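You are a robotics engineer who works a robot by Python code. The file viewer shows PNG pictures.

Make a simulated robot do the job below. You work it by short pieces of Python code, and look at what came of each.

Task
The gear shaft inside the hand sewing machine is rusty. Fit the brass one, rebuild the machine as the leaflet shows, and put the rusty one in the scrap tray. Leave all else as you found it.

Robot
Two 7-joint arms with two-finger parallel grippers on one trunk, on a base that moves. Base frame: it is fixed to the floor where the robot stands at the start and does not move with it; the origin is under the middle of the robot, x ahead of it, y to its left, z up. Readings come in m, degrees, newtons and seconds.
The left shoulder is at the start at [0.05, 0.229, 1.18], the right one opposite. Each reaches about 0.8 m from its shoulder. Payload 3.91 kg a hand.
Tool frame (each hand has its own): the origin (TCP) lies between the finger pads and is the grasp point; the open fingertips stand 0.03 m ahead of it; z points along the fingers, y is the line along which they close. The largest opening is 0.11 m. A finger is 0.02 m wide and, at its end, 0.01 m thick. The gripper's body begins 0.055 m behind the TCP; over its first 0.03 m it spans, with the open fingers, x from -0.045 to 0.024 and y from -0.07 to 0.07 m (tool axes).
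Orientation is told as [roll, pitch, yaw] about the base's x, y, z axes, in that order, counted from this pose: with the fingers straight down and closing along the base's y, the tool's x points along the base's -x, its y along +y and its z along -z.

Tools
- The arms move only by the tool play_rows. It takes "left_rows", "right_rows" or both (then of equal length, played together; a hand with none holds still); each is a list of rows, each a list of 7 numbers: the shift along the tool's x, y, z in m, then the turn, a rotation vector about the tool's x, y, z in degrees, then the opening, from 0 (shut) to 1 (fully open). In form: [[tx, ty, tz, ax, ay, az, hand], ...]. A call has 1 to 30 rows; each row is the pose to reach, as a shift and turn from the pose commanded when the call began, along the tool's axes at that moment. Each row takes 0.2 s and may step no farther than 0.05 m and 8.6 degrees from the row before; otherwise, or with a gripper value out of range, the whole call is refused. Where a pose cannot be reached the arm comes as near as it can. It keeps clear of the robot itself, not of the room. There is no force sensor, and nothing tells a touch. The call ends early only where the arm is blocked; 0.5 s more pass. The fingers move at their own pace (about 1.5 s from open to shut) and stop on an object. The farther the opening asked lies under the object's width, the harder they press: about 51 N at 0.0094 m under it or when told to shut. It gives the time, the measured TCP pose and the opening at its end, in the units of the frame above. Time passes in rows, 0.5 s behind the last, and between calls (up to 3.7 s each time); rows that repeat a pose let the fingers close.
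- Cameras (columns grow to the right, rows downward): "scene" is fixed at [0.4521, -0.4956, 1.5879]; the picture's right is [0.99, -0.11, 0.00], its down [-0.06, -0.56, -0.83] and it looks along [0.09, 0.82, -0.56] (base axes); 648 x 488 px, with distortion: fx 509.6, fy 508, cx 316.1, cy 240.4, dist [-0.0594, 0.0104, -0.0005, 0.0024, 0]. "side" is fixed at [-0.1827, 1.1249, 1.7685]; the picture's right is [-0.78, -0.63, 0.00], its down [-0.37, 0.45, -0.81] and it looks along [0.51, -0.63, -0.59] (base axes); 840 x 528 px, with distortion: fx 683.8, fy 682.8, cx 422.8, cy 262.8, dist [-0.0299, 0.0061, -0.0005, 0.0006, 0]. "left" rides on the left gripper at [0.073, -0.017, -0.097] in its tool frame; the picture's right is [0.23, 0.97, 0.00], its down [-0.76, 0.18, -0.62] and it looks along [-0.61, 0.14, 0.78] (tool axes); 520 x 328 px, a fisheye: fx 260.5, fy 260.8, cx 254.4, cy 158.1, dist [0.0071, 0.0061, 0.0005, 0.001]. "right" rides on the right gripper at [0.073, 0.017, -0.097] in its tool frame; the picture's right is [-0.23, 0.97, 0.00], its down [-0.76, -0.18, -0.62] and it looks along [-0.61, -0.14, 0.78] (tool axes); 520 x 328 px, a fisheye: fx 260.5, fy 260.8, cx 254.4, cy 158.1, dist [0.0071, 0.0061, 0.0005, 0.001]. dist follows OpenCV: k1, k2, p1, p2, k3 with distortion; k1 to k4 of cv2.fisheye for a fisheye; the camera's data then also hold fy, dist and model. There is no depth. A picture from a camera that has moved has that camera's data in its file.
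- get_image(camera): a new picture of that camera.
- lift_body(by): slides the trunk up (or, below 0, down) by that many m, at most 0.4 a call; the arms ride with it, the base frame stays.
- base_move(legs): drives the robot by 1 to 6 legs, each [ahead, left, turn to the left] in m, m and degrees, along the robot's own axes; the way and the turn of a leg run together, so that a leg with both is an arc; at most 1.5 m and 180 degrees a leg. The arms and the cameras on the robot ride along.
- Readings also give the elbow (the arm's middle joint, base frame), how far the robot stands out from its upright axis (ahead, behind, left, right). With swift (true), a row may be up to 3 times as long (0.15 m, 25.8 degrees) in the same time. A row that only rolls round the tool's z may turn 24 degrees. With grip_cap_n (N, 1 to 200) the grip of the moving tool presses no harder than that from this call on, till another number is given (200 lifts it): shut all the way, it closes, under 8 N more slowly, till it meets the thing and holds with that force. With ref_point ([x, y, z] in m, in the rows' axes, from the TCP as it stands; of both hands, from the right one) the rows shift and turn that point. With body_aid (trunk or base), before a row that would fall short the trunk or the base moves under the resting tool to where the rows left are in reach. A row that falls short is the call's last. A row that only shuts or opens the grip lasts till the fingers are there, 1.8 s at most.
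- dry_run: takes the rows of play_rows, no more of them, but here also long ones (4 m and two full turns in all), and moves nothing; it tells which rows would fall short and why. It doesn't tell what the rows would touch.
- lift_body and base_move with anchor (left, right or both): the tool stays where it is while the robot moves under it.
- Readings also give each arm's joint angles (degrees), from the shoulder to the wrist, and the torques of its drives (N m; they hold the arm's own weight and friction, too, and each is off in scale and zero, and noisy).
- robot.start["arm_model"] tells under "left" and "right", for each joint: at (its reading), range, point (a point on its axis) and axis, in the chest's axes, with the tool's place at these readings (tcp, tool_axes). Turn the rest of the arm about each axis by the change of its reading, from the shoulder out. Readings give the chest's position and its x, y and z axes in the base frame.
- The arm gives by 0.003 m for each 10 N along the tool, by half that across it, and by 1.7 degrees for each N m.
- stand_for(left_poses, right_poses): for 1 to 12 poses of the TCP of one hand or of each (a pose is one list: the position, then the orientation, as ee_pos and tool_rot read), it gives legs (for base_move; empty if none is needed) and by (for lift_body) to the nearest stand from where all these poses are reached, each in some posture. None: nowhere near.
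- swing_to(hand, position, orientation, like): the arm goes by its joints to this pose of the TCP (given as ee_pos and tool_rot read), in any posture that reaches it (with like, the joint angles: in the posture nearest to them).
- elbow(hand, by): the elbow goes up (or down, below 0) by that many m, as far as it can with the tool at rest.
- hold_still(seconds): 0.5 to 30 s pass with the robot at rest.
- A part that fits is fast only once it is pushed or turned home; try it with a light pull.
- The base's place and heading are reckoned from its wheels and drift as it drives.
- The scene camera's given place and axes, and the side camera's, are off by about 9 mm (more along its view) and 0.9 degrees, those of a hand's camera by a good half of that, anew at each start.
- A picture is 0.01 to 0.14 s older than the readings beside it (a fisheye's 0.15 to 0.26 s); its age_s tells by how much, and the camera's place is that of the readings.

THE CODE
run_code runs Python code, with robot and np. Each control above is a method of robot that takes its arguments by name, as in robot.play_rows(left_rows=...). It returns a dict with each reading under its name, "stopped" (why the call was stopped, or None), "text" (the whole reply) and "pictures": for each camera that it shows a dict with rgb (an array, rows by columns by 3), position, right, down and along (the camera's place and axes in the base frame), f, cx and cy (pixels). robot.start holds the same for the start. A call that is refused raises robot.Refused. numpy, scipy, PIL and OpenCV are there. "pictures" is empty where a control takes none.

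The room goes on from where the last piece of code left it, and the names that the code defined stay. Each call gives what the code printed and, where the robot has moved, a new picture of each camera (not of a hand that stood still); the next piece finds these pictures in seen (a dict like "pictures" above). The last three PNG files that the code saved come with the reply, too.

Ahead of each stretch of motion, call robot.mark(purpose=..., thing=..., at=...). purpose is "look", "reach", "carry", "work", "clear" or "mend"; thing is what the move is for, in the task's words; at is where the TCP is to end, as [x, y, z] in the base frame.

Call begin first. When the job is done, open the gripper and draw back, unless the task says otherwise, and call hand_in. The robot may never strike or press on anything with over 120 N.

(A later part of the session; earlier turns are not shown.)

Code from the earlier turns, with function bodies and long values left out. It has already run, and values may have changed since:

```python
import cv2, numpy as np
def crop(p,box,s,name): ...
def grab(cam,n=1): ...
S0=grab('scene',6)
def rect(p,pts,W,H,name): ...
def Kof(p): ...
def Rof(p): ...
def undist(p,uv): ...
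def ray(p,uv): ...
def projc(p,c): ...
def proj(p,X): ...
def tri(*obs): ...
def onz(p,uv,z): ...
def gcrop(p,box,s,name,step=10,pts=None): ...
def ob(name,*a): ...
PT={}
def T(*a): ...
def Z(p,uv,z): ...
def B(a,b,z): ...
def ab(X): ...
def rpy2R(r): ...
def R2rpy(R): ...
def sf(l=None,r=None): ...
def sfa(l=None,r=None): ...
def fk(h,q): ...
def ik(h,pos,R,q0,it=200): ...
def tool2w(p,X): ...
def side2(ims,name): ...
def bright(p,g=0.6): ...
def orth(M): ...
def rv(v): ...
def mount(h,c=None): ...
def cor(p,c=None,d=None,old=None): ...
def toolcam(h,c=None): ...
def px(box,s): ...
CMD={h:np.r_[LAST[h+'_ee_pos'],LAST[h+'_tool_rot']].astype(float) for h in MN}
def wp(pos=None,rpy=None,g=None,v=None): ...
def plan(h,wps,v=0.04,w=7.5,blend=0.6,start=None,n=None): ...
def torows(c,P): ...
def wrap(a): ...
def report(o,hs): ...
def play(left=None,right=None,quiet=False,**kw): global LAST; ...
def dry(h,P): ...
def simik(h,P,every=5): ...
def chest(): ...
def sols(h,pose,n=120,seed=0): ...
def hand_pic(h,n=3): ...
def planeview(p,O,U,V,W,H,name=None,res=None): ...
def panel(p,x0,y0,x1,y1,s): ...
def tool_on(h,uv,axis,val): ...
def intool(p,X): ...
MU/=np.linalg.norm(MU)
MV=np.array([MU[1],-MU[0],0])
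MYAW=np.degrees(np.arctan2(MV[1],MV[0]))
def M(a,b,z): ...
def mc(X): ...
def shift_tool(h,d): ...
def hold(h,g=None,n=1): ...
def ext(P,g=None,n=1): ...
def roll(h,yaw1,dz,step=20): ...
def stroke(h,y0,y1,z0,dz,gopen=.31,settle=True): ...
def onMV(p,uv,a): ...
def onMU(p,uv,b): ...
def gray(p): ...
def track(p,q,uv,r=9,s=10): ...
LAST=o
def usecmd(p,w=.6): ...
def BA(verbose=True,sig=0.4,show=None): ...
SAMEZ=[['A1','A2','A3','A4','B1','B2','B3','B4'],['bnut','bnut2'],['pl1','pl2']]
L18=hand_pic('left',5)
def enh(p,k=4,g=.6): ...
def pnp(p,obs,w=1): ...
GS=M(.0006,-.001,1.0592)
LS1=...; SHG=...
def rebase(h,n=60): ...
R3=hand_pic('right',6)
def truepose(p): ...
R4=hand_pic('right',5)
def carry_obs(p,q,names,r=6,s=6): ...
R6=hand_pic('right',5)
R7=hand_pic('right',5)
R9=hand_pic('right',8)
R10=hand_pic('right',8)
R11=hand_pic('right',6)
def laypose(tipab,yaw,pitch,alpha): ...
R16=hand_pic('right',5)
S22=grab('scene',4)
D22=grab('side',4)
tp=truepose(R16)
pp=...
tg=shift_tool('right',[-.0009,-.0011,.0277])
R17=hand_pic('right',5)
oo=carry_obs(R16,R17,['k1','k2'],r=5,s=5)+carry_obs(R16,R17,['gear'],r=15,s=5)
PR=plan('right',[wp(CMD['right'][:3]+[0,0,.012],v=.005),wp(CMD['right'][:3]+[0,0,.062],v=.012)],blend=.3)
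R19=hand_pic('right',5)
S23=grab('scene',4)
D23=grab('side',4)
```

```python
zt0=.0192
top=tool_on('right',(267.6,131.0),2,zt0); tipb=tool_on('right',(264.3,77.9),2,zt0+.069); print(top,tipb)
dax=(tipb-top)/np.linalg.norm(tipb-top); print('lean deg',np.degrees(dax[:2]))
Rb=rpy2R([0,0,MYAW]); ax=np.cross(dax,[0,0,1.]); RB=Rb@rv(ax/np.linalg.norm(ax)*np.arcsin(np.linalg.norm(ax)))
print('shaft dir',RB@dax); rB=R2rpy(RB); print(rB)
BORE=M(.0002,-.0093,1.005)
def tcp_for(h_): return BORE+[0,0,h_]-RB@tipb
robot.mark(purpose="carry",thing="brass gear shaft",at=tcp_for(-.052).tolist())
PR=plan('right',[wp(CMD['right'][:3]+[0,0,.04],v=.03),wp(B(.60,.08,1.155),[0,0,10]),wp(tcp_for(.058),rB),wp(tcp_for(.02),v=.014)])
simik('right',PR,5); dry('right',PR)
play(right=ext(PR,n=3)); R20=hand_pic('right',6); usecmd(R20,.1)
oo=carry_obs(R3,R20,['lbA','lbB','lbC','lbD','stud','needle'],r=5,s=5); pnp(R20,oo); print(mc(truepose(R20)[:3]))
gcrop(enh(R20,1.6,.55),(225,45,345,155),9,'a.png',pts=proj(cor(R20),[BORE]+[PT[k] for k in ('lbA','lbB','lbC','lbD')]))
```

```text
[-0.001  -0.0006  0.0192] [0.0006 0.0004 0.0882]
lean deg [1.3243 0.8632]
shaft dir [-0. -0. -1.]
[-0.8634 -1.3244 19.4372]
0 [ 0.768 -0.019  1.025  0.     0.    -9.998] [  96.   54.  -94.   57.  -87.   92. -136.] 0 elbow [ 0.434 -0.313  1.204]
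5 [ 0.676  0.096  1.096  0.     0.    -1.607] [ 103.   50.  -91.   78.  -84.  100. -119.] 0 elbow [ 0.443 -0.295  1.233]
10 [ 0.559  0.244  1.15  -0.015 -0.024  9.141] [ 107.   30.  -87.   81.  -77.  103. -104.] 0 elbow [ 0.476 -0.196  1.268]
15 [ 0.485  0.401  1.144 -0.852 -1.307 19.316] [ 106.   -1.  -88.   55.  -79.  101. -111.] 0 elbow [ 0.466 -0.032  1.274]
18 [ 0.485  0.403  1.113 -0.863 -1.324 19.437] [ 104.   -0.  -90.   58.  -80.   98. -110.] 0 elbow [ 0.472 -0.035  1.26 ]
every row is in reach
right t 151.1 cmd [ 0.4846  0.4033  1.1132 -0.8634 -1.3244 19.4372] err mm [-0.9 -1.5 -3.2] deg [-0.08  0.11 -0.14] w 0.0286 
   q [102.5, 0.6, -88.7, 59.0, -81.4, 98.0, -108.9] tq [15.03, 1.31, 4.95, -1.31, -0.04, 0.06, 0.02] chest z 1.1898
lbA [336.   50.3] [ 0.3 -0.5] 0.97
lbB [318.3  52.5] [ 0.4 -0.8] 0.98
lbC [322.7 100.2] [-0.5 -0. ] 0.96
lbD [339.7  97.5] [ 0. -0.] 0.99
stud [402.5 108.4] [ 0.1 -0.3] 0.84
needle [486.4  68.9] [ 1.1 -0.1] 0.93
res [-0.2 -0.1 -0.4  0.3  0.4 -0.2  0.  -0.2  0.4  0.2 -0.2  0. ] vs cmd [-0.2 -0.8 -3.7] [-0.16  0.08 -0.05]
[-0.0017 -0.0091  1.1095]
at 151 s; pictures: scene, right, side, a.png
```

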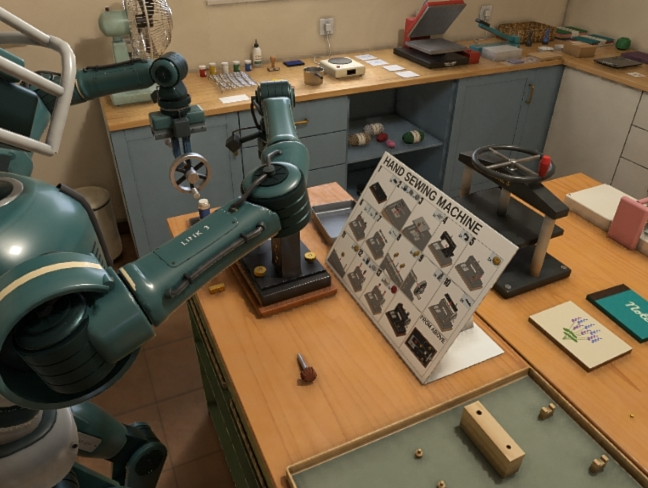

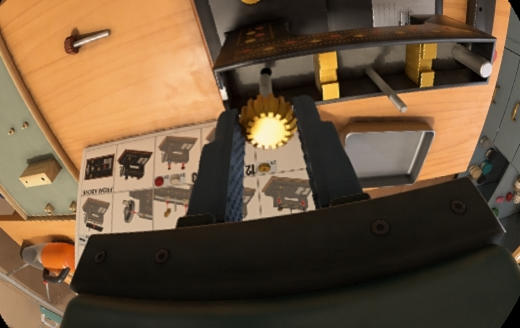

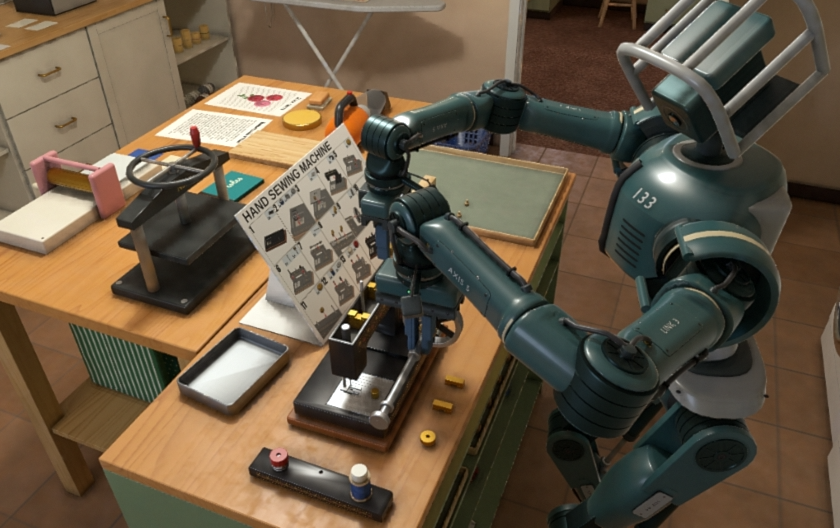

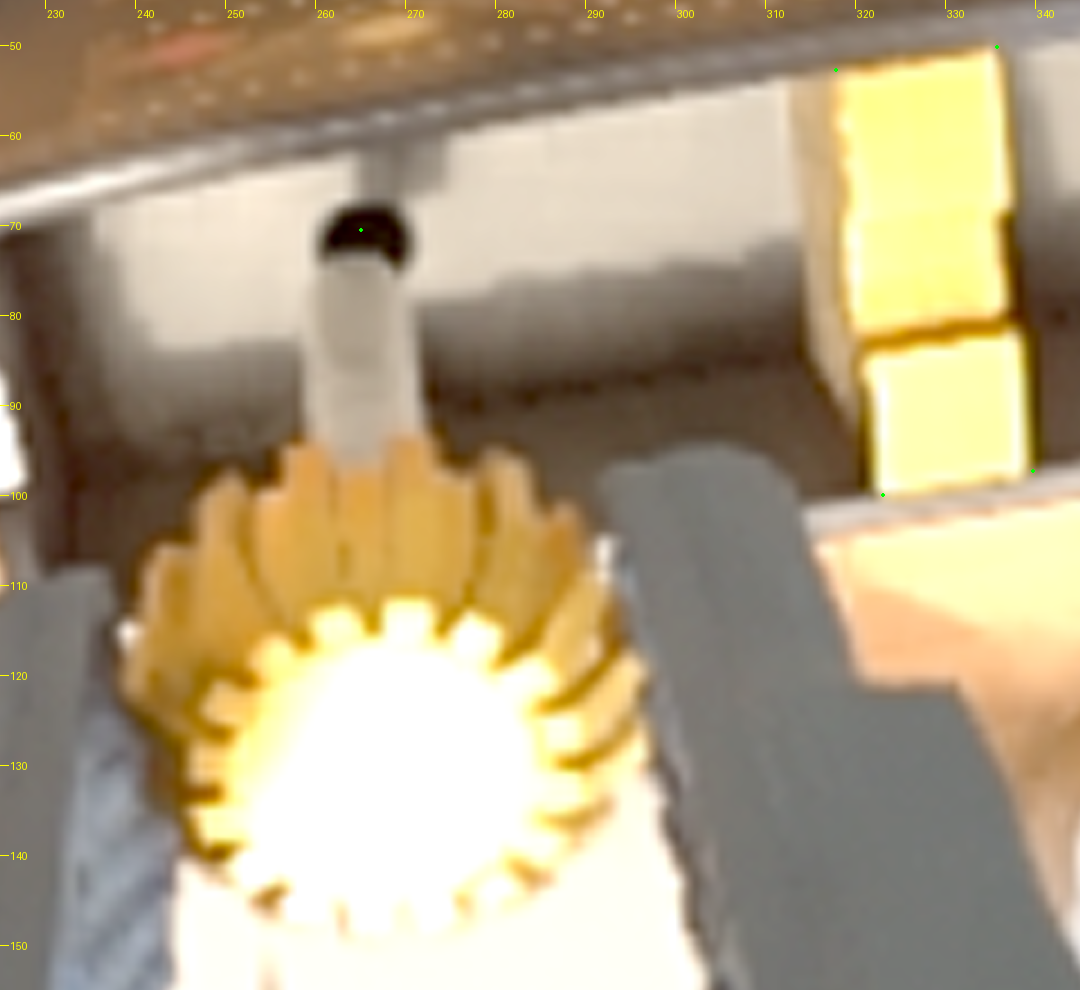

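```python
for z in (1.005,1.007,1.009,1.011): print(z,mc(Z(R10,(260.6,61.0),z)),mc(Z(R20,(265.6,72.4),z)),mc(Z(R9,(263.7,76.8),z)))
tp=truepose(R20); Rt=rpy2R(tp[3:]); tipw=tp[:3]+Rt@tipb
bw=Z(R20,(265.6,72.4),1.0075); print('tip',mc(tipw),'bore',mc(bw))
dv=bw-tipw+[0,0,.003]; print(dv)
PR=plan('right',[wp(CMD['right'][:3]+dv)],v=.004,blend=0)
play(right=ext(PR,n=3)); R21=hand_pic('right',6); usecmd(R21,.1)
oo=carry_obs(R20,R21,['lbA','lbB','lbC','lbD','stud','needle'],r=5,s=5); pnp(R21,oo); print(mc(truepose(R21)[:3]))
side2([gcrop(enh(R21,1.6,.55),(245,55,285,100),18,None,step=5),gcrop(enh(R9,1.6,.55),(245,55,285,100),18,None,step=5)],'a.png')
```

```text
1.005 [ 0.0012 -0.0095  1.005 ] [ 0.0019 -0.0093  1.005 ] [ 0.0021 -0.0093  1.005 ]
1.007 [ 0.0006 -0.0094  1.007 ] [ 0.0011 -0.0091  1.007 ] [ 0.0013 -0.0092  1.007 ]
1.009 [-0.     -0.0094  1.009 ] [ 0.0003 -0.009   1.009 ] [ 0.0006 -0.0091  1.009 ]
1.011 [-0.0007 -0.0093  1.011 ] [-0.0005 -0.0089  1.011 ] [-0.0002 -0.009   1.011 ]
tip [-0.0004 -0.0102  1.0213] bore [ 0.0009 -0.0091  1.0075]
[ 0.0009  0.0015 -0.0108]
right t 152.4 cmd [ 0.4855  0.4047  1.1024 -0.8634 -1.3244 19.4372] err mm [-0.9 -0.6 -2.6] deg [-0.08  0.11 -0.14] w 0.0286 
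   q [101.6, 0.4, -89.2, 58.9, -81.9, 97.1, -108.9] tq [15.21, 0.54, 5.34, -0.85, -0.02, 0.03, 0.02] chest z 1.1898
lbA [338.4  53.6] [1.3 0. ] 0.98
lbB [319.4  56.2] [ 1.1 -0.1] 0.99
lbC [324.6 106.1] [1.  0.4] 0.98
lbD [342.2 103.3] [1.2 0.5] 0.97
stud [408.9 115.4] [ 1.4 -0.2] 0.69
needle [494.2  73.4] [1.6 0.5] 0.93
res [-0.   0.   0.   0.2  0.1 -0.  -0.1 -0.1  0.  -0.1] vs cmd [-0.3 -0.9 -3.6] [-0.09  0.1  -0.08]
[-0.0005 -0.008   1.0987]
at 152 s; pictures: scene, right, side, a.png
```

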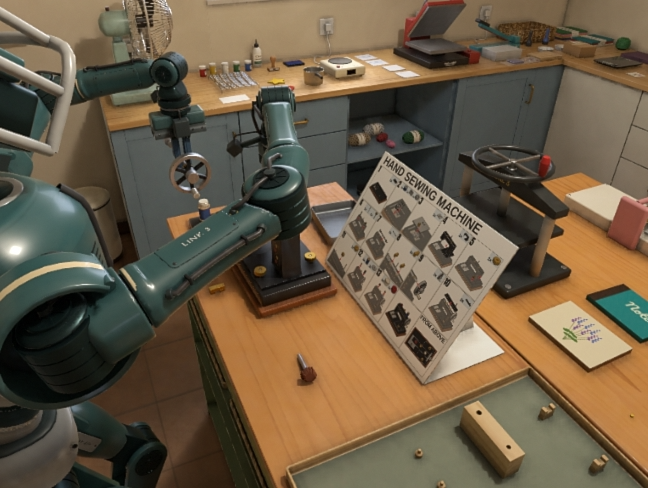

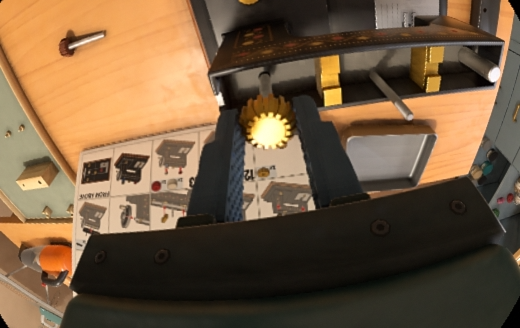

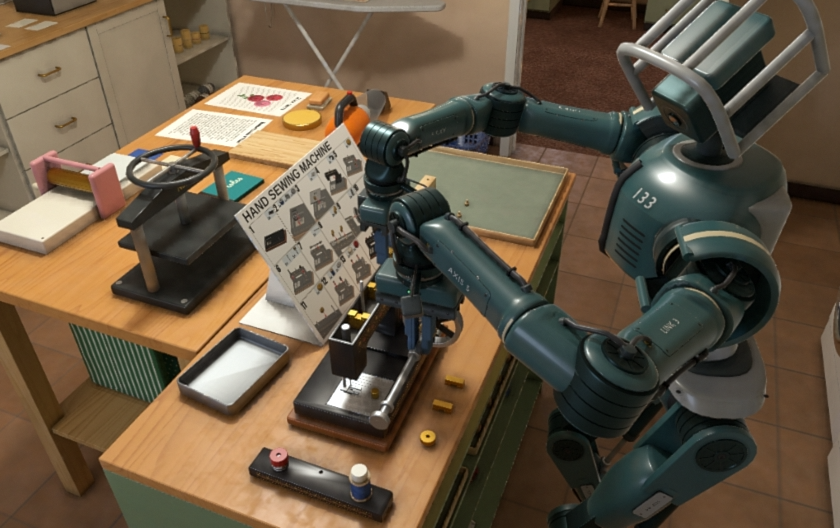

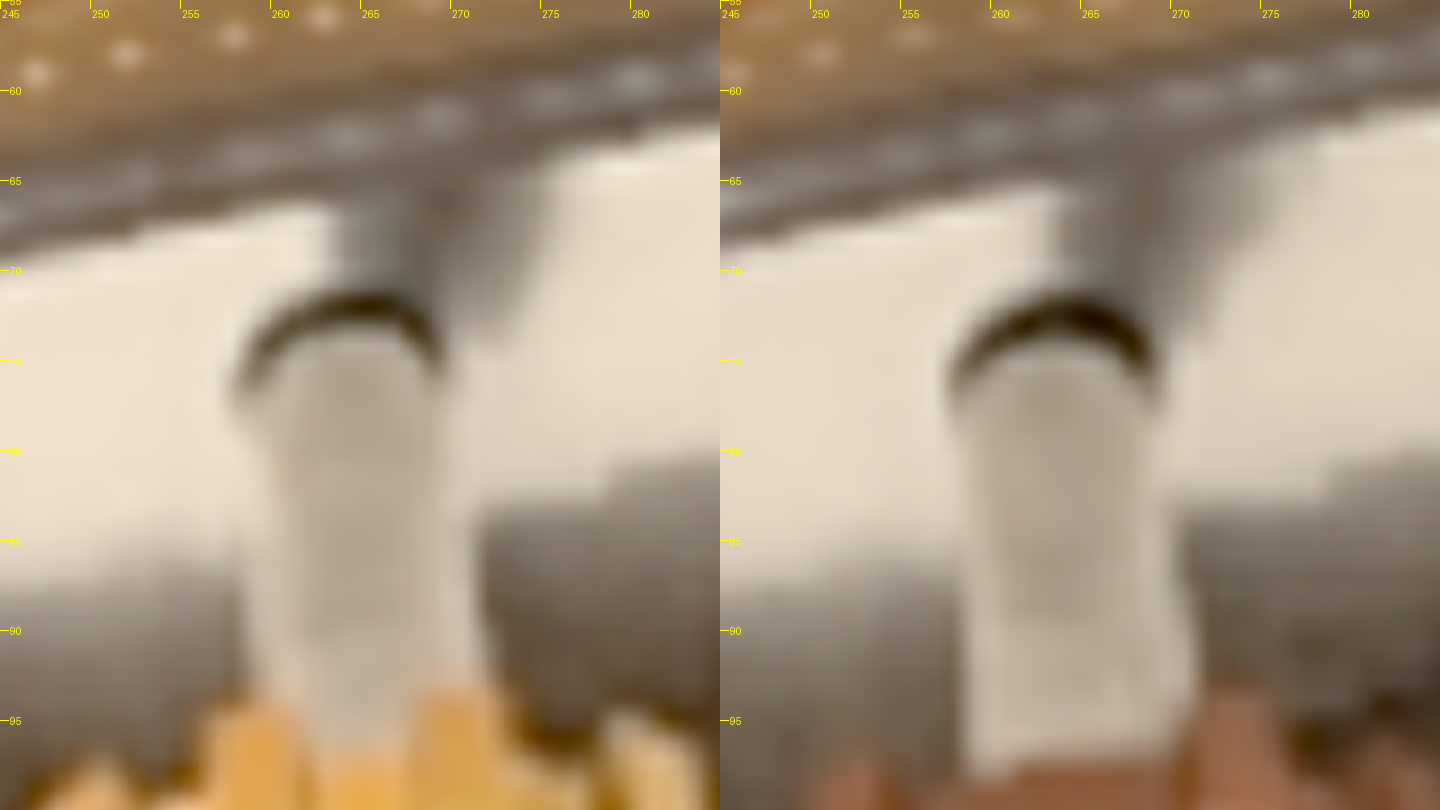

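```python
robot.mark(purpose="work",thing="brass gear shaft",at=(CMD['right'][:3]-[0,0,.058]).tolist())
c0=CMD['right'][:3].copy()
PR=plan('right',[wp(c0+[0,0,-.012]-MV*.0003)],v=.003,blend=0)
play(right=ext(PR,n=3)); R22=hand_pic('right',5); usecmd(R22,.1)
oo=carry_obs(R21,R22,['lbA','lbB','lbC','lbD','needle'],r=5,s=5); pnp(R22,oo); print(mc(truepose(R22)[:3]))
print(track(R21,R22,[(267,130)],r=20,s=4))
side2([gcrop(enh(R21,1.3,.6),(235,55,305,155),9,None),gcrop(enh(R22,1.3,.6),(235,55,305,155),9,None)],'a.png')
```

```text
right t 154.1 cmd [ 0.4852  0.4046  1.0904 -0.8634 -1.3244 19.4372] err mm [-1.3 -0.3 -1.4] deg [-0.17  0.07 -0.14] w 0.0286 
   q [100.6, 0.5, -89.7, 59.6, -82.5, 96.2, -108.5] tq [15.12, 0.78, 5.43, -0.96, 0.07, -0.15, -0.02] chest z 1.1898
lbA [343.   60.7] [1.3 0.4] 0.96
lbB [322.6  63.5] [0.9 0.3] 0.99
lbC [327.8 115.1] [1.1 0.4] 0.96
lbD [345.9 112.3] [0.9 0.6] 0.98
needle [503.1  81.2] [1.2 0.9] 0.92
res [-0.1 -0.   0.2  0.1 -0.2  0.1  0.1 -0.  -0.  -0.1] vs cmd [-1.  -0.6 -2. ] [-0.21  0.04 -0.05]
[-0.0014 -0.0076  1.0884]
[[-0.0526 -0.0249  0.9747]]
at 154 s; pictures: scene, right, side, a.png
```

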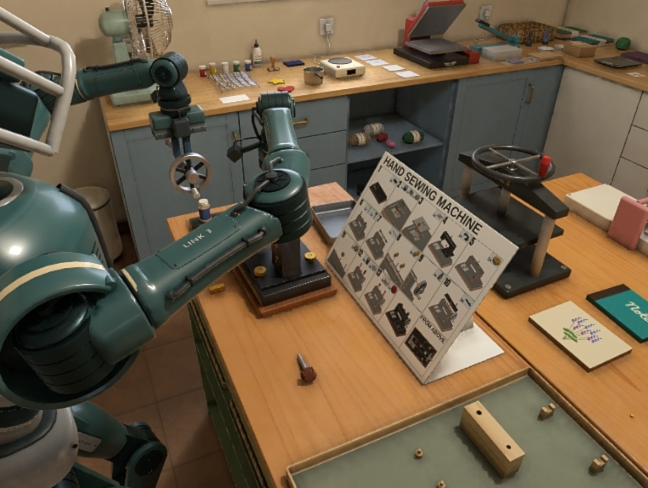

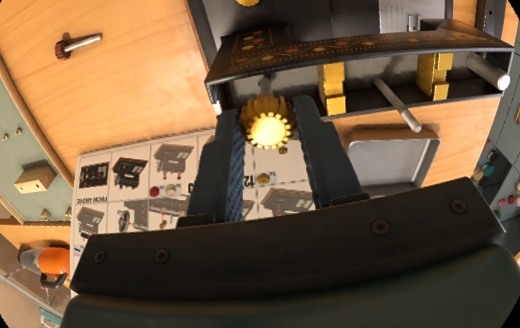

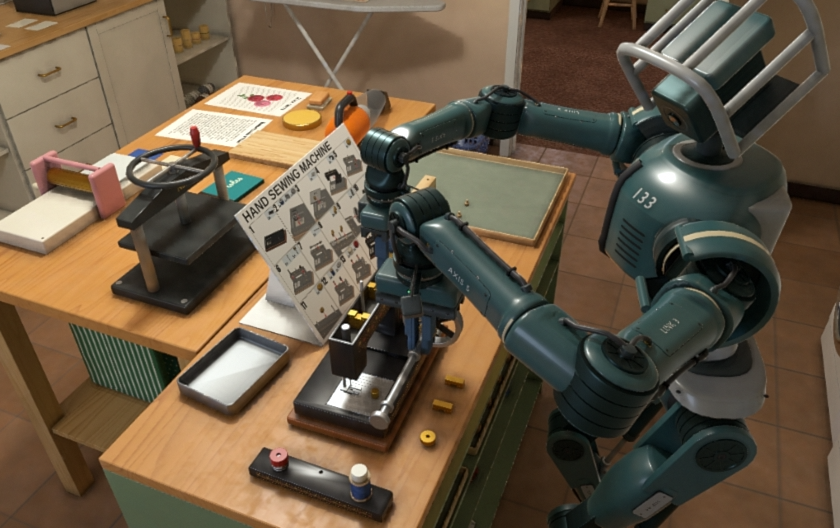

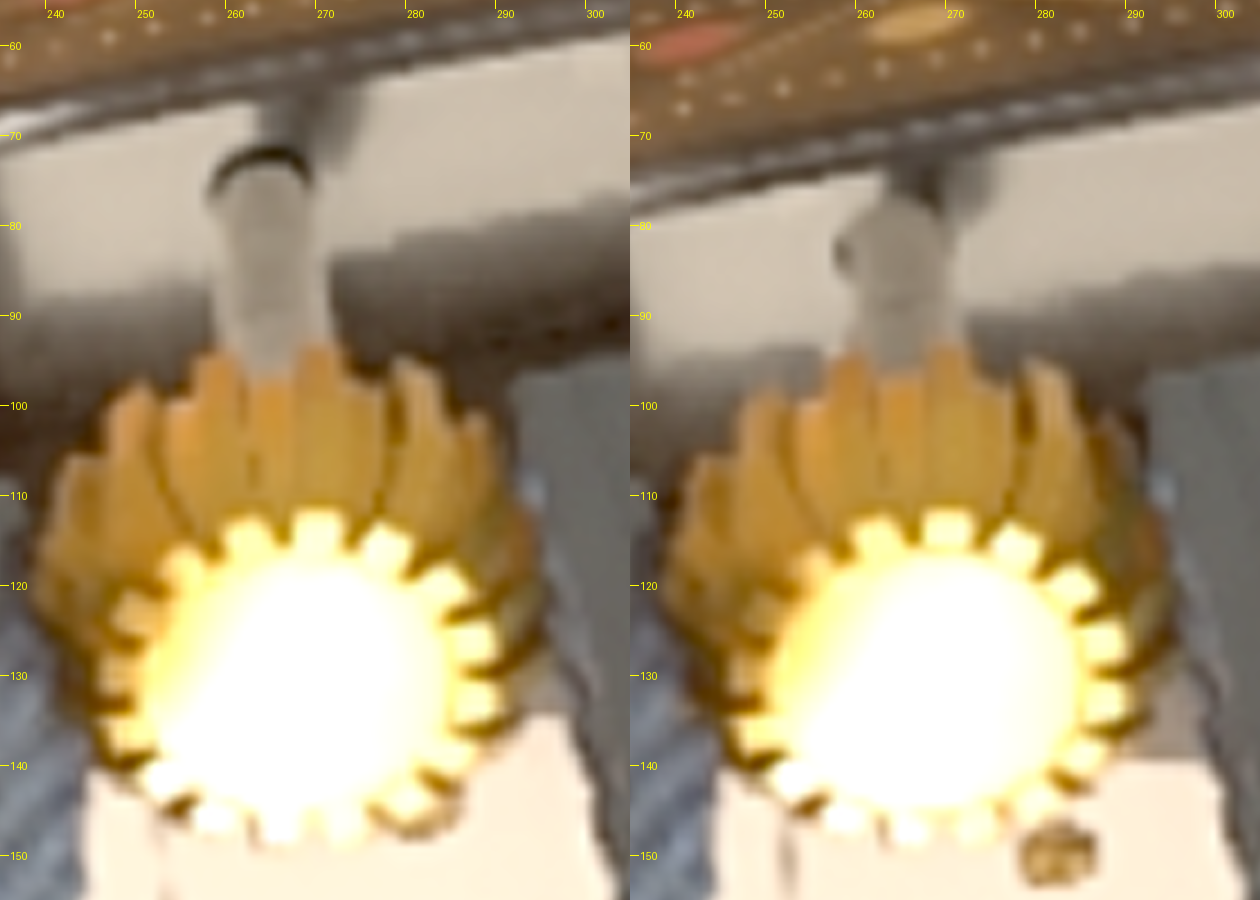

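```python
c0=CMD['right'][:3].copy()
PR=plan('right',[wp(c0+[0,0,-.042]+MV*.0005-MU*.0004)],v=.007,blend=.3)
play(right=ext(PR,n=3)); R23=hand_pic('right',5); usecmd(R23,.1)
oo=carry_obs(R6,R23,['lbA','lbB','lbD'],r=6,s=6); pnp(R23,oo); tp=truepose(R23); print(mc(tp[:3]),'gear top',mc(tp[:3]+rpy2R(tp[3:])@top))
print(track(R21,R23,[(267,132)],r=16,s=4))
side2([gcrop(enh(R23,1.3,.6),(190,70,380,170),4,None),gcrop(enh(R7,1.3,.6),(190,70,380,170),4,None)],'a.png')
```

```text
right t 156.2 cmd [ 0.4858  0.4044  1.0484 -0.8634 -1.3244 19.4372] err mm [-0.5  0.1 -2.1] deg [-0.11  0.2  -0.14] w 0.0286 
   q [98.1, 1.2, -93.5, 61.5, -82.6, 91.5, -107.8] tq [14.82, 1.11, 5.23, -1.3, -0.16, -0.2, 0.01] chest z 1.1865
lbA [371.5  90.3] [3.3 0.3] 0.98
lbB [344.7  94.6] [2.1 0.9] 0.97
lbD [368.6 151.5] [1.9 0.1] 0.99
res [-0.7  0.2  0.5 -0.4  0.2  0.3] vs cmd [-0.3 -1.  -2.2] [-0.07  0.11 -0.12]
[-0.0004 -0.0086  1.0462] gear top [ 0.001  -0.0095  1.027 ]
[[-0.094  -0.2632  0.9385]]
at 156 s; pictures: scene, right, side, a.png
```

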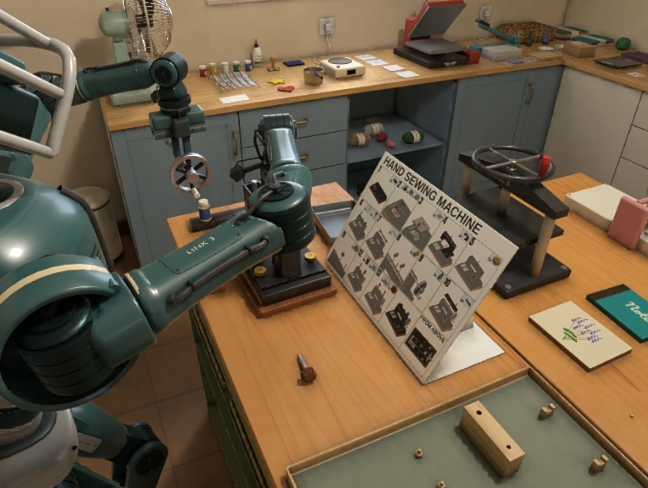

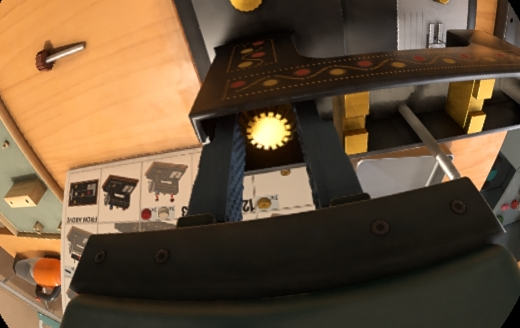

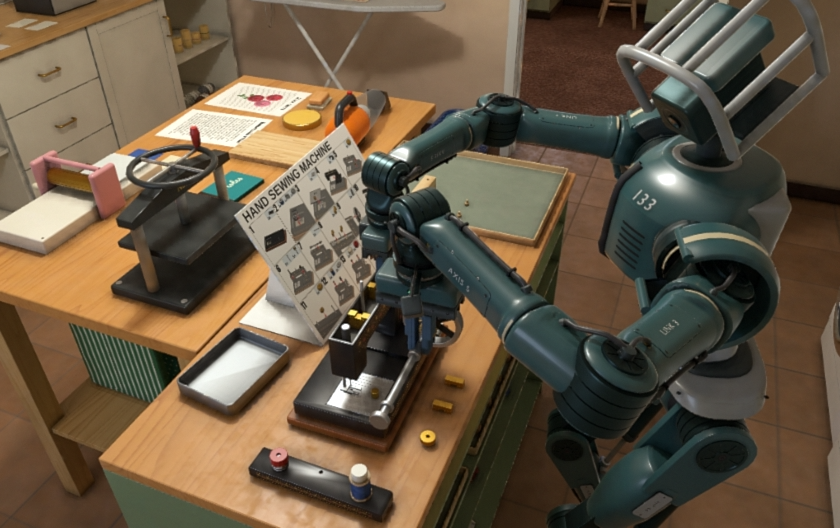

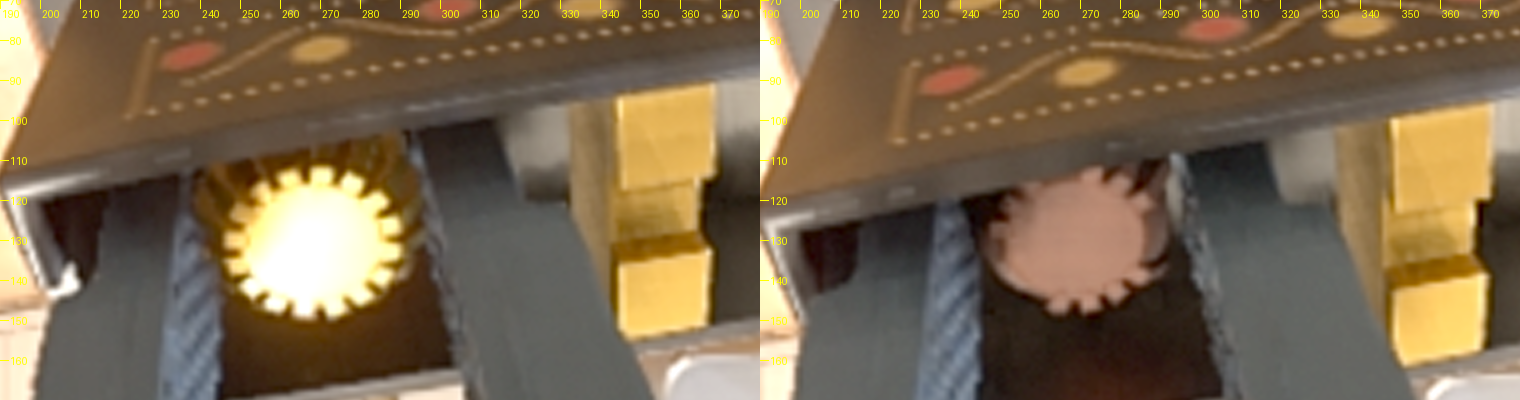

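```python
c0=CMD['right'][:3].copy()
PR=plan('right',[wp(c0+[0,0,-.009]-MV*.0005)],v=.003,blend=0)
play(right=ext(PR,n=3)); R24=hand_pic('right',5); usecmd(R24,.0)
oo=carry_obs(R7,R24,['lbA','lbB','lbD'],r=6,s=6); pnp(R24,oo); tp=truepose(R24); print(mc(tp[:3]),'gear top',mc(tp[:3]+rpy2R(tp[3:])@top))
print(track(R21,R24,[(267,135)],r=14,s=4))
side2([gcrop(enh(R24,1.0,.7),(190,70,380,170),4,None),gcrop(enh(R7,1.0,.7),(190,70,380,170),4,None)],'a.png')
```

```text
right t 157.7 cmd [ 0.4853  0.4042  1.0394 -0.8634 -1.3244 19.4372] err mm [-0.9 -0.8  1.9] deg [ 0.25 -0.21 -0.13] w 0.0286 
   q [97.6, 1.6, -93.8, 62.5, -83.3, 90.5, -107.2] tq [11.68, -0.18, 3.77, 0.38, 0.41, 0.34, 0.0] chest z 1.1866
lbA [375.2  97.6] [ 1.3 -0. ] 0.99
lbB [350.2 101.1] [ 2.6 -0.5] 0.97
lbD [372.7 158.2] [ 2.  -0.8] 0.94
res [ 0.5 -0.2 -0.3  0.2 -0.3 -0.1] vs cmd [-1.2 -2.5  3.2] [ 0.23 -0.16 -0.18]
[-0.0022 -0.0096  1.0426] gear top [-0.0007 -0.0105  1.0234]
[[-0.156  -0.0184  0.8939]]
at 158 s; pictures: scene, right, side, a.png
```

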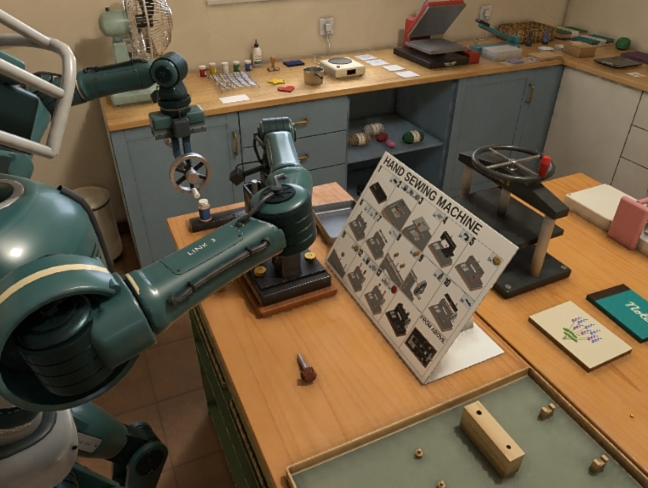

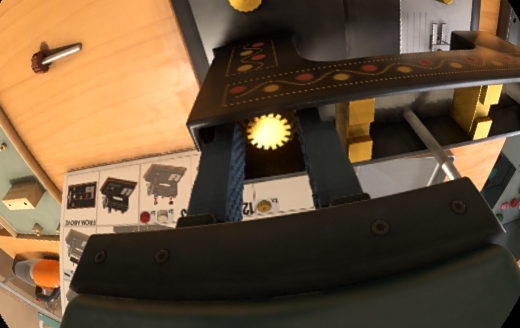

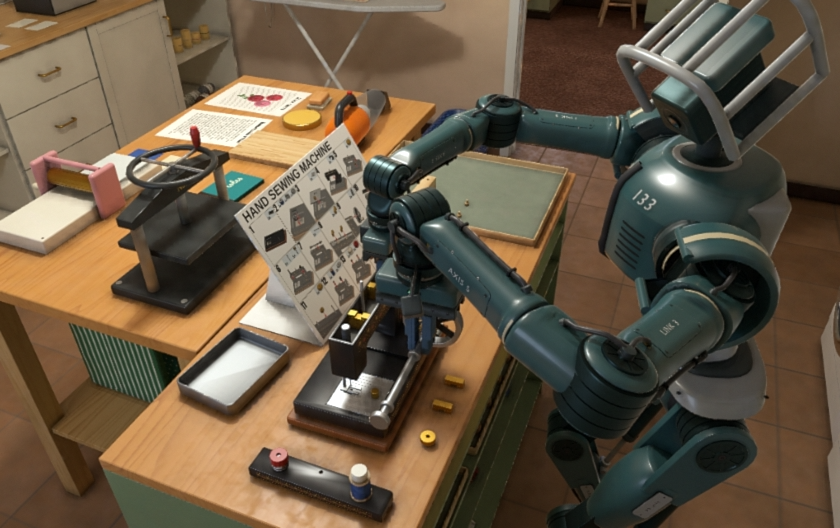

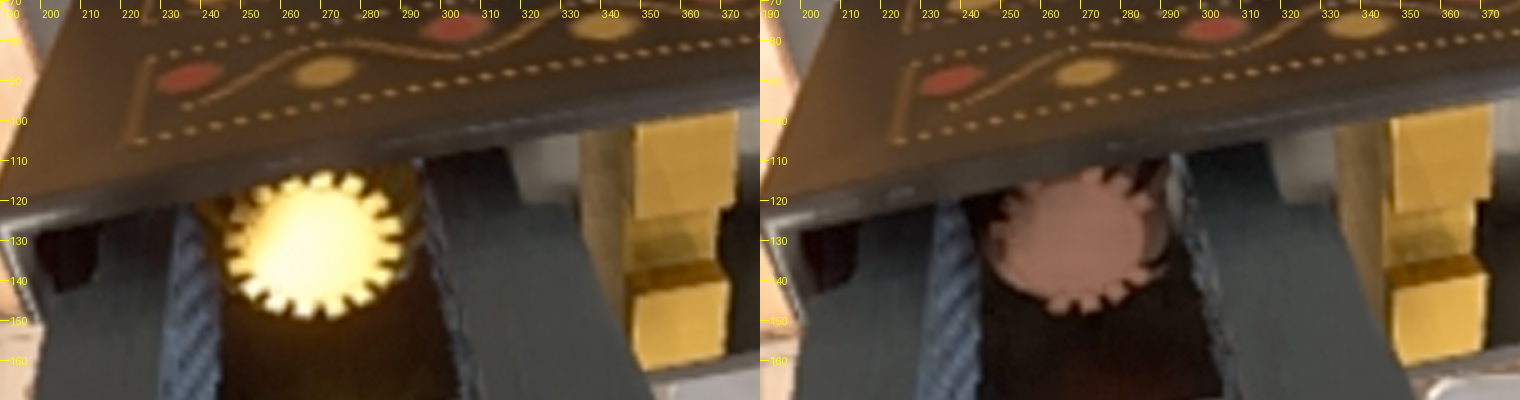

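```python
robot.mark(purpose="clear",thing="brass gear shaft",at=(CMD['right'][:3]+[0,0,.04]).tolist())
PR=plan('right',[wp(CMD['right'][:3]+[0,0,.005])],v=.005,blend=0)
play(right=ext(PR,.305,3)); R25=hand_pic('right',5); usecmd(R25,.0)
oo=carry_obs(R7,R25,['lbA','lbB','lbD'],r=6,s=6); pnp(R25,oo); print(mc(truepose(R25)[:3]))
print(track(R21,R25,[(267,135)],r=14,s=6))
side2([gcrop(enh(R25,1.0,.8),(235,100,305,160),11,None,step=5,pts=proj(cor(R25),[PT['rusty']])),gcrop(enh(R6,1.0,.7),(235,100,305,160),11,None,step=5,pts=proj(cor(R6),[PT['rusty']]))],'a.png')
```

```text
right t 158.6 cmd [ 0.4853  0.4042  1.0444 -0.8634 -1.3244 19.4372] err mm [-1.4  0.4 -3. ] deg [-0.39 -0.22  0.05] w 0.0336 
   q [97.8, 1.0, -93.8, 61.6, -83.0, 91.2, -107.5] tq [15.26, 0.59, 5.1, -1.09, -0.06, 0.1, 0.02] chest z 1.1865
lbA [368.5  98.8] [-3.1 -0. ] 0.99
lbB [346.1 101.8] [ 1.1 -0.8] 0.99
lbD [369.5 158.4] [ 0.9 -2.1] 0.94
res [ 2.  -0.2 -1.   0.4 -1.2 -0.3] vs cmd [-3.5 -1.7  1.4] [-0.43 -0.04 -0.21]
[-0.0041 -0.0082  1.0458]
[[-1.9514 -2.6431  0.8401]]
at 159 s; pictures: scene, right, side, a.png
```

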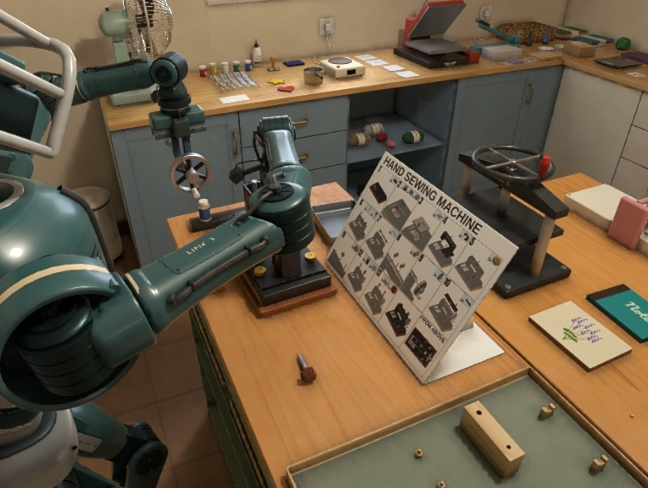

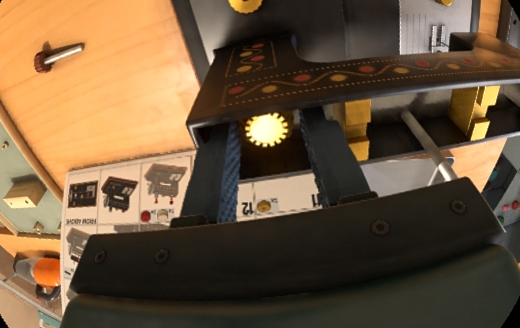

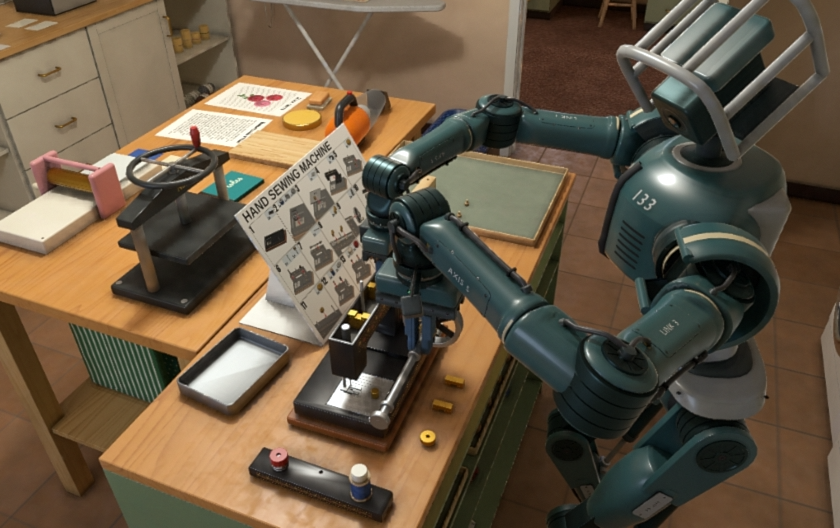

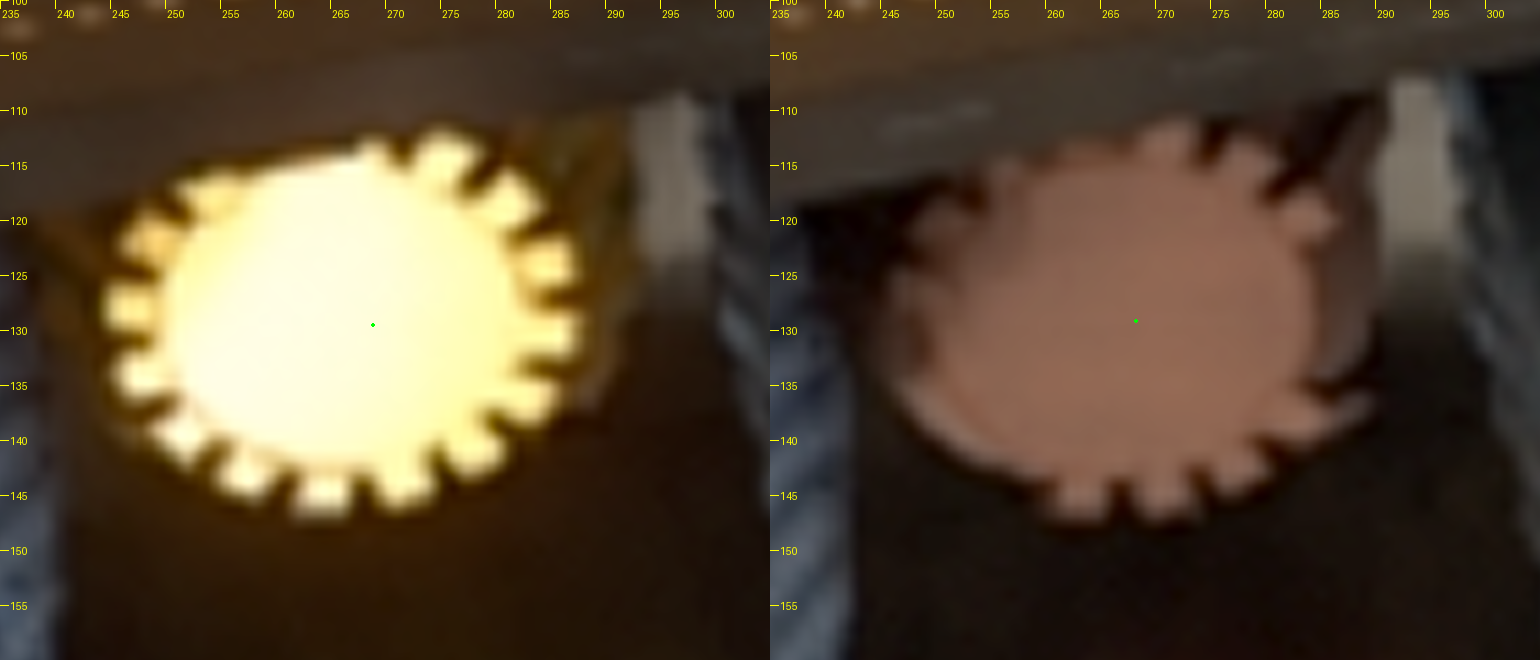

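```python
c0=CMD['right'][:3].copy()
PR=plan('right',[wp(c0+[0,0,.012]+MU*.0005,v=.008),wp(c0+[0,0,.033]+MU*.0005,[0,0,MYAW],v=.012)],blend=.3)
play(right=ext(PR,n=3)); R26=hand_pic('right',5); usecmd(R26,.0)
oo=carry_obs(R4,R26,['lbA','lbB','lbC','lbD','stud'],r=8,s=6); pnp(R26,oo); print(mc(truepose(R26)[:3]))
side2([gcrop(enh(R26,1.0,.8),(235,70,305,130),11,None,step=5,pts=proj(cor(R26),[PT['rusty']])),gcrop(enh(R4,1.0,.7),(235,70,305,130),11,None,step=5,pts=proj(cor(R4),[PT['rusty']]))],'a.png')
RPARK=B(.42,-.33,1.07)
PR=plan('right',[wp(CMD['right'][:3]+[0,0,.04],v=.03),wp(B(.53,.05,1.13),[0,0,10]),wp(RPARK,[0,0,0],.5)])
simik('right',PR,5); dry('right',PR)
```

```text
right t 160.1 cmd [ 0.4852  0.4047  1.0774  0.      0.     19.4272] err mm [ 0.3 -1.5 -2.1] deg [-0.19 -0.07 -0.03] w 0.0336 
   q [100.2, 1.1, -91.4, 59.9, -80.6, 94.2, -109.0] tq [14.73, 1.34, 4.95, -0.92, -0.02, 0.0, 0.03] chest z 1.1865
lbA [350.3  69.3] [0.2 1.5] 0.98
lbB [329.4  72.3] [0.7 1.4] 0.98
lbC [337.9 127. ] [4.7 1.1] 0.94
lbD [352.7 124.1] [0.2 1.5] 0.98
stud [430.1 141.6] [1.7 2.1] 0.84
res [ 1.2  0.   0.7  0.2 -3.2  0.5  1.3 -0.1 -0.2 -0.6] vs cmd [-0.4 -2.3 -2.8] [-0.3  -0.08 -0.36]
[-0.0014 -0.0093  1.0746]
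0 [ 0.485  0.405  1.089  0.     0.    19.425] [ 101.    1.  -91.   58.  -80.   95. -110.] 0 elbow [ 0.475 -0.037  1.247]
5 [ 0.49   0.251  1.127  0.     0.    12.106] [106.  30. -88.  95. -75.  99. -94.] 0 elbow [ 0.476 -0.196  1.265]
10 [0.494 0.055 1.107 0.    0.    6.181] [107.  68. -86. 123. -74. 102. -97.] 0 elbow [ 0.378 -0.366  1.228]
15 [ 0.498 -0.14   1.078  0.     0.     1.252] [ 107.  106.  -86.  128.  -81.  109. -127.] 0 elbow [ 0.196 -0.437  1.169]
17 [ 0.499 -0.189  1.07   0.     0.     0.   ] [ 107.  113.  -86.  124.  -84.  110. -137.] 0 elbow [ 0.158 -0.436  1.158]
every row is in reach
at 160 s; pictures: scene, right, side, a.png
```

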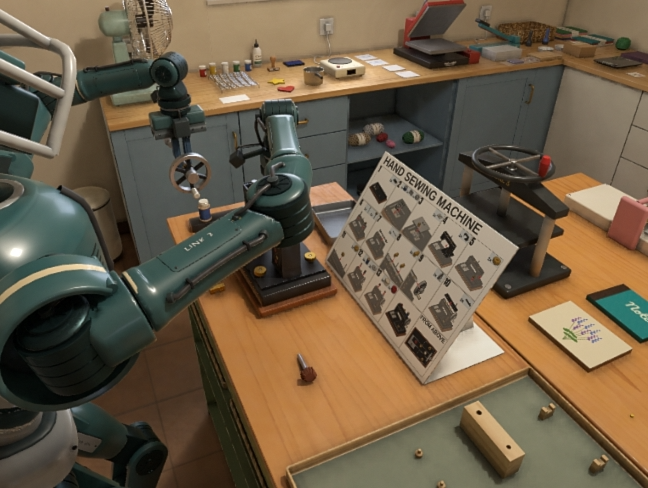

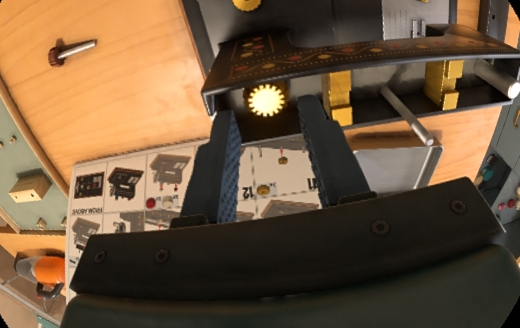

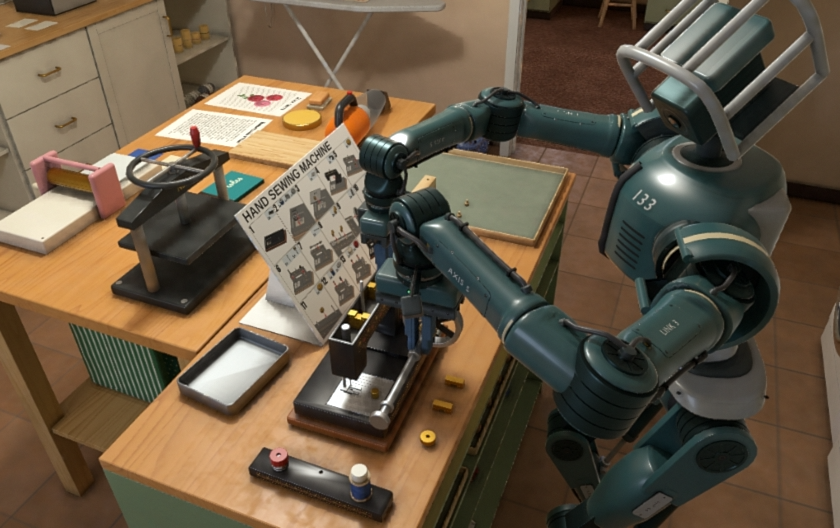

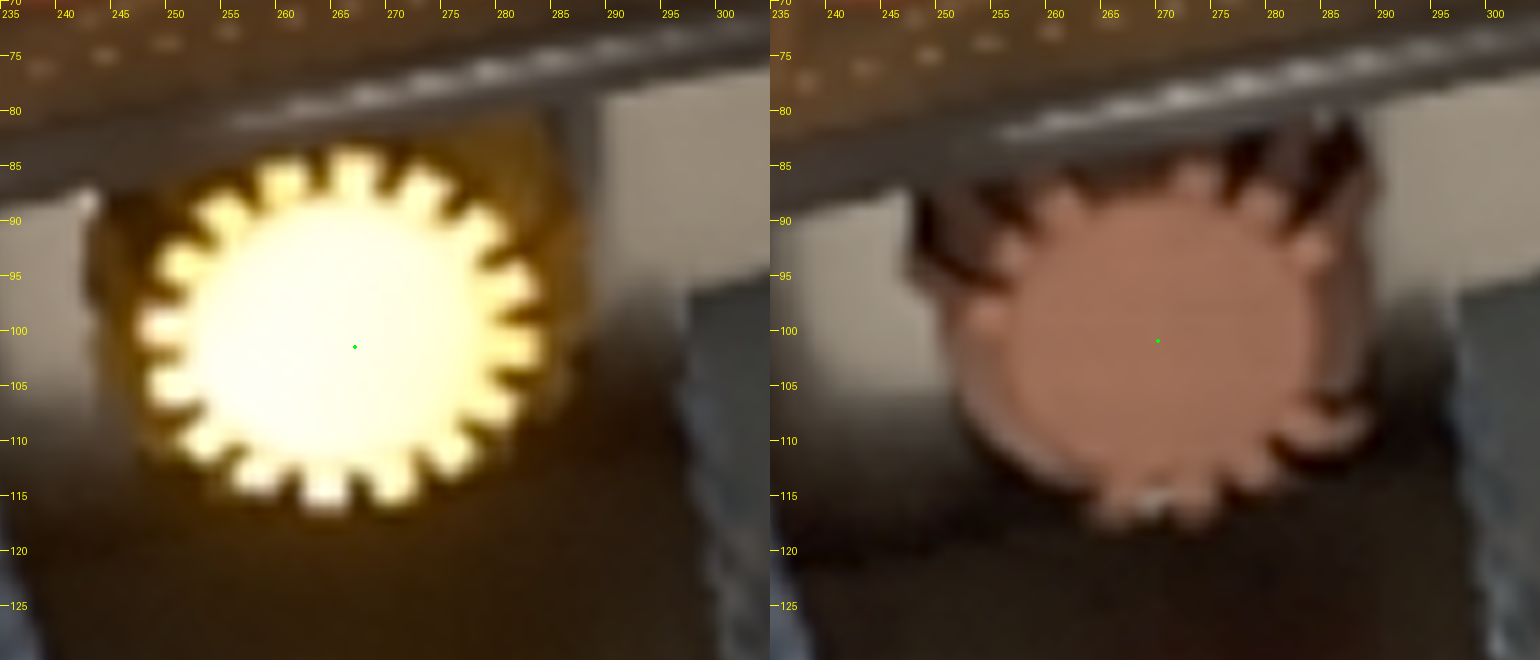

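```python
RPARK=B(.55,-.26,1.06)
robot.mark(purpose="clear",thing="brass gear shaft",at=RPARK.tolist())
PR=plan('right',[wp(CMD['right'][:3]+[0,0,.04],v=.03),wp(B(.55,.05,1.12),[0,0,10]),wp(RPARK,[0,0,0],.5)],v=.045)
play(right=PR)
LS3=hand_pic('left',3); print('shaft in hand',track(LS1,LS3,[(262,97),(247,187),(246,170),(275,40)],r=6)); report(LAST,['left'])
robot.mark(purpose="carry",thing="main shaft",at=SHG[:3].tolist())
PL=plan('left',[wp(M(-.09,.03,1.134)),wp(M(-.004,-.002,1.134),v=.03),wp(GS+[0,0,.06],v=.012),wp(GS+[0,0,.052],v=.012)],v=.035,blend=.4)
dry('left',PL)
play(left=ext(PL,n=3)); L21=hand_pic('left',5); usecmd(L21,.5)
oo=carry_obs(L18,L21,['lbA','lbB','lbC','lbD','bnut','bnut2'],r=7,s=6); pnp(L21,oo); print(mc(truepose(L21)[:3]),mc(CMD['left'][:3]))
gcrop(bright(L21,.6),(170,0,340,220),5,'a.png',pts=proj(cor(L21),[PT[k] for k in ('lbA','lbB','lbC','lbD','bnut','bnut2','stud')]))
```

```text
right t 163.9 cmd [ 0.6026 -0.0836  1.06    0.      0.      0.    ] err mm [-3.5  0.9  1.7] deg [-0.3  0.1  0.2] w 0.0552 
   q [101.4, 85.9, -89.7, 107.9, -85.7, 101.0, -126.3] tq [6.48, -2.98, 5.7, -0.86, -0.03, 0.11, 0.0] chest z 1.1863
shaft in hand [[ 0.9593  0.0658  0.9496]
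 [-0.0575  0.0224  0.9099]
 [ 0.1536 -0.0241  0.9837]
 [ 1.8743 -4.8584  0.9334]]
left t 163.9 cmd [  0.2728   0.5675   1.125    0.       0.     -70.5728] err mm [2.2 1.8 0.8] deg [ 0.16 -0.16 -0.03] w 0.0091 
   q [112.7, 58.1, -95.0, 103.7, 105.0, -100.9, -55.6] tq [10.67, -3.26, 6.75, -1.38, 0.03, -0.01, -0.08] chest z 1.1863
every row is in reach
left t 167.0 cmd [  0.4839   0.4108   1.1112   0.       0.     -70.5728] err mm [-0.3  2.1 -1.4] deg [-0.13  0.06 -0.03] w 0.0091 
   q [106.7, 11.8, -95.8, 67.1, 106.0, -94.3, -47.0] tq [14.11, 0.71, 6.21, -1.41, 0.05, -0.03, -0.09] chest z 1.1865
lbA [235.1  32.8] [-1.9 -0.5] 0.93
lbB [233.4  45.4] [-0.  -5.1] 0.46
lbC [284.   61.8] [-1.1  0.2] 0.76
lbD [288.2  46.1] [-1.6  1.2] 0.65
bnut [194.9  51.5] [-1.1  0.3] 0.81
bnut2 [299.7  73.6] [-1.1 -0.1] 0.93
res [-0.   0.2 -0.  -0.2  0.1 -0. ] vs cmd [ 1.1  1.3 -0.8] [ 0.05  0.06 -0.05]
[ 0.002  -0.0002  1.1104] [ 0.0006 -0.001   1.1112]
at 167 s; pictures: scene, right, left, side, a.png
```

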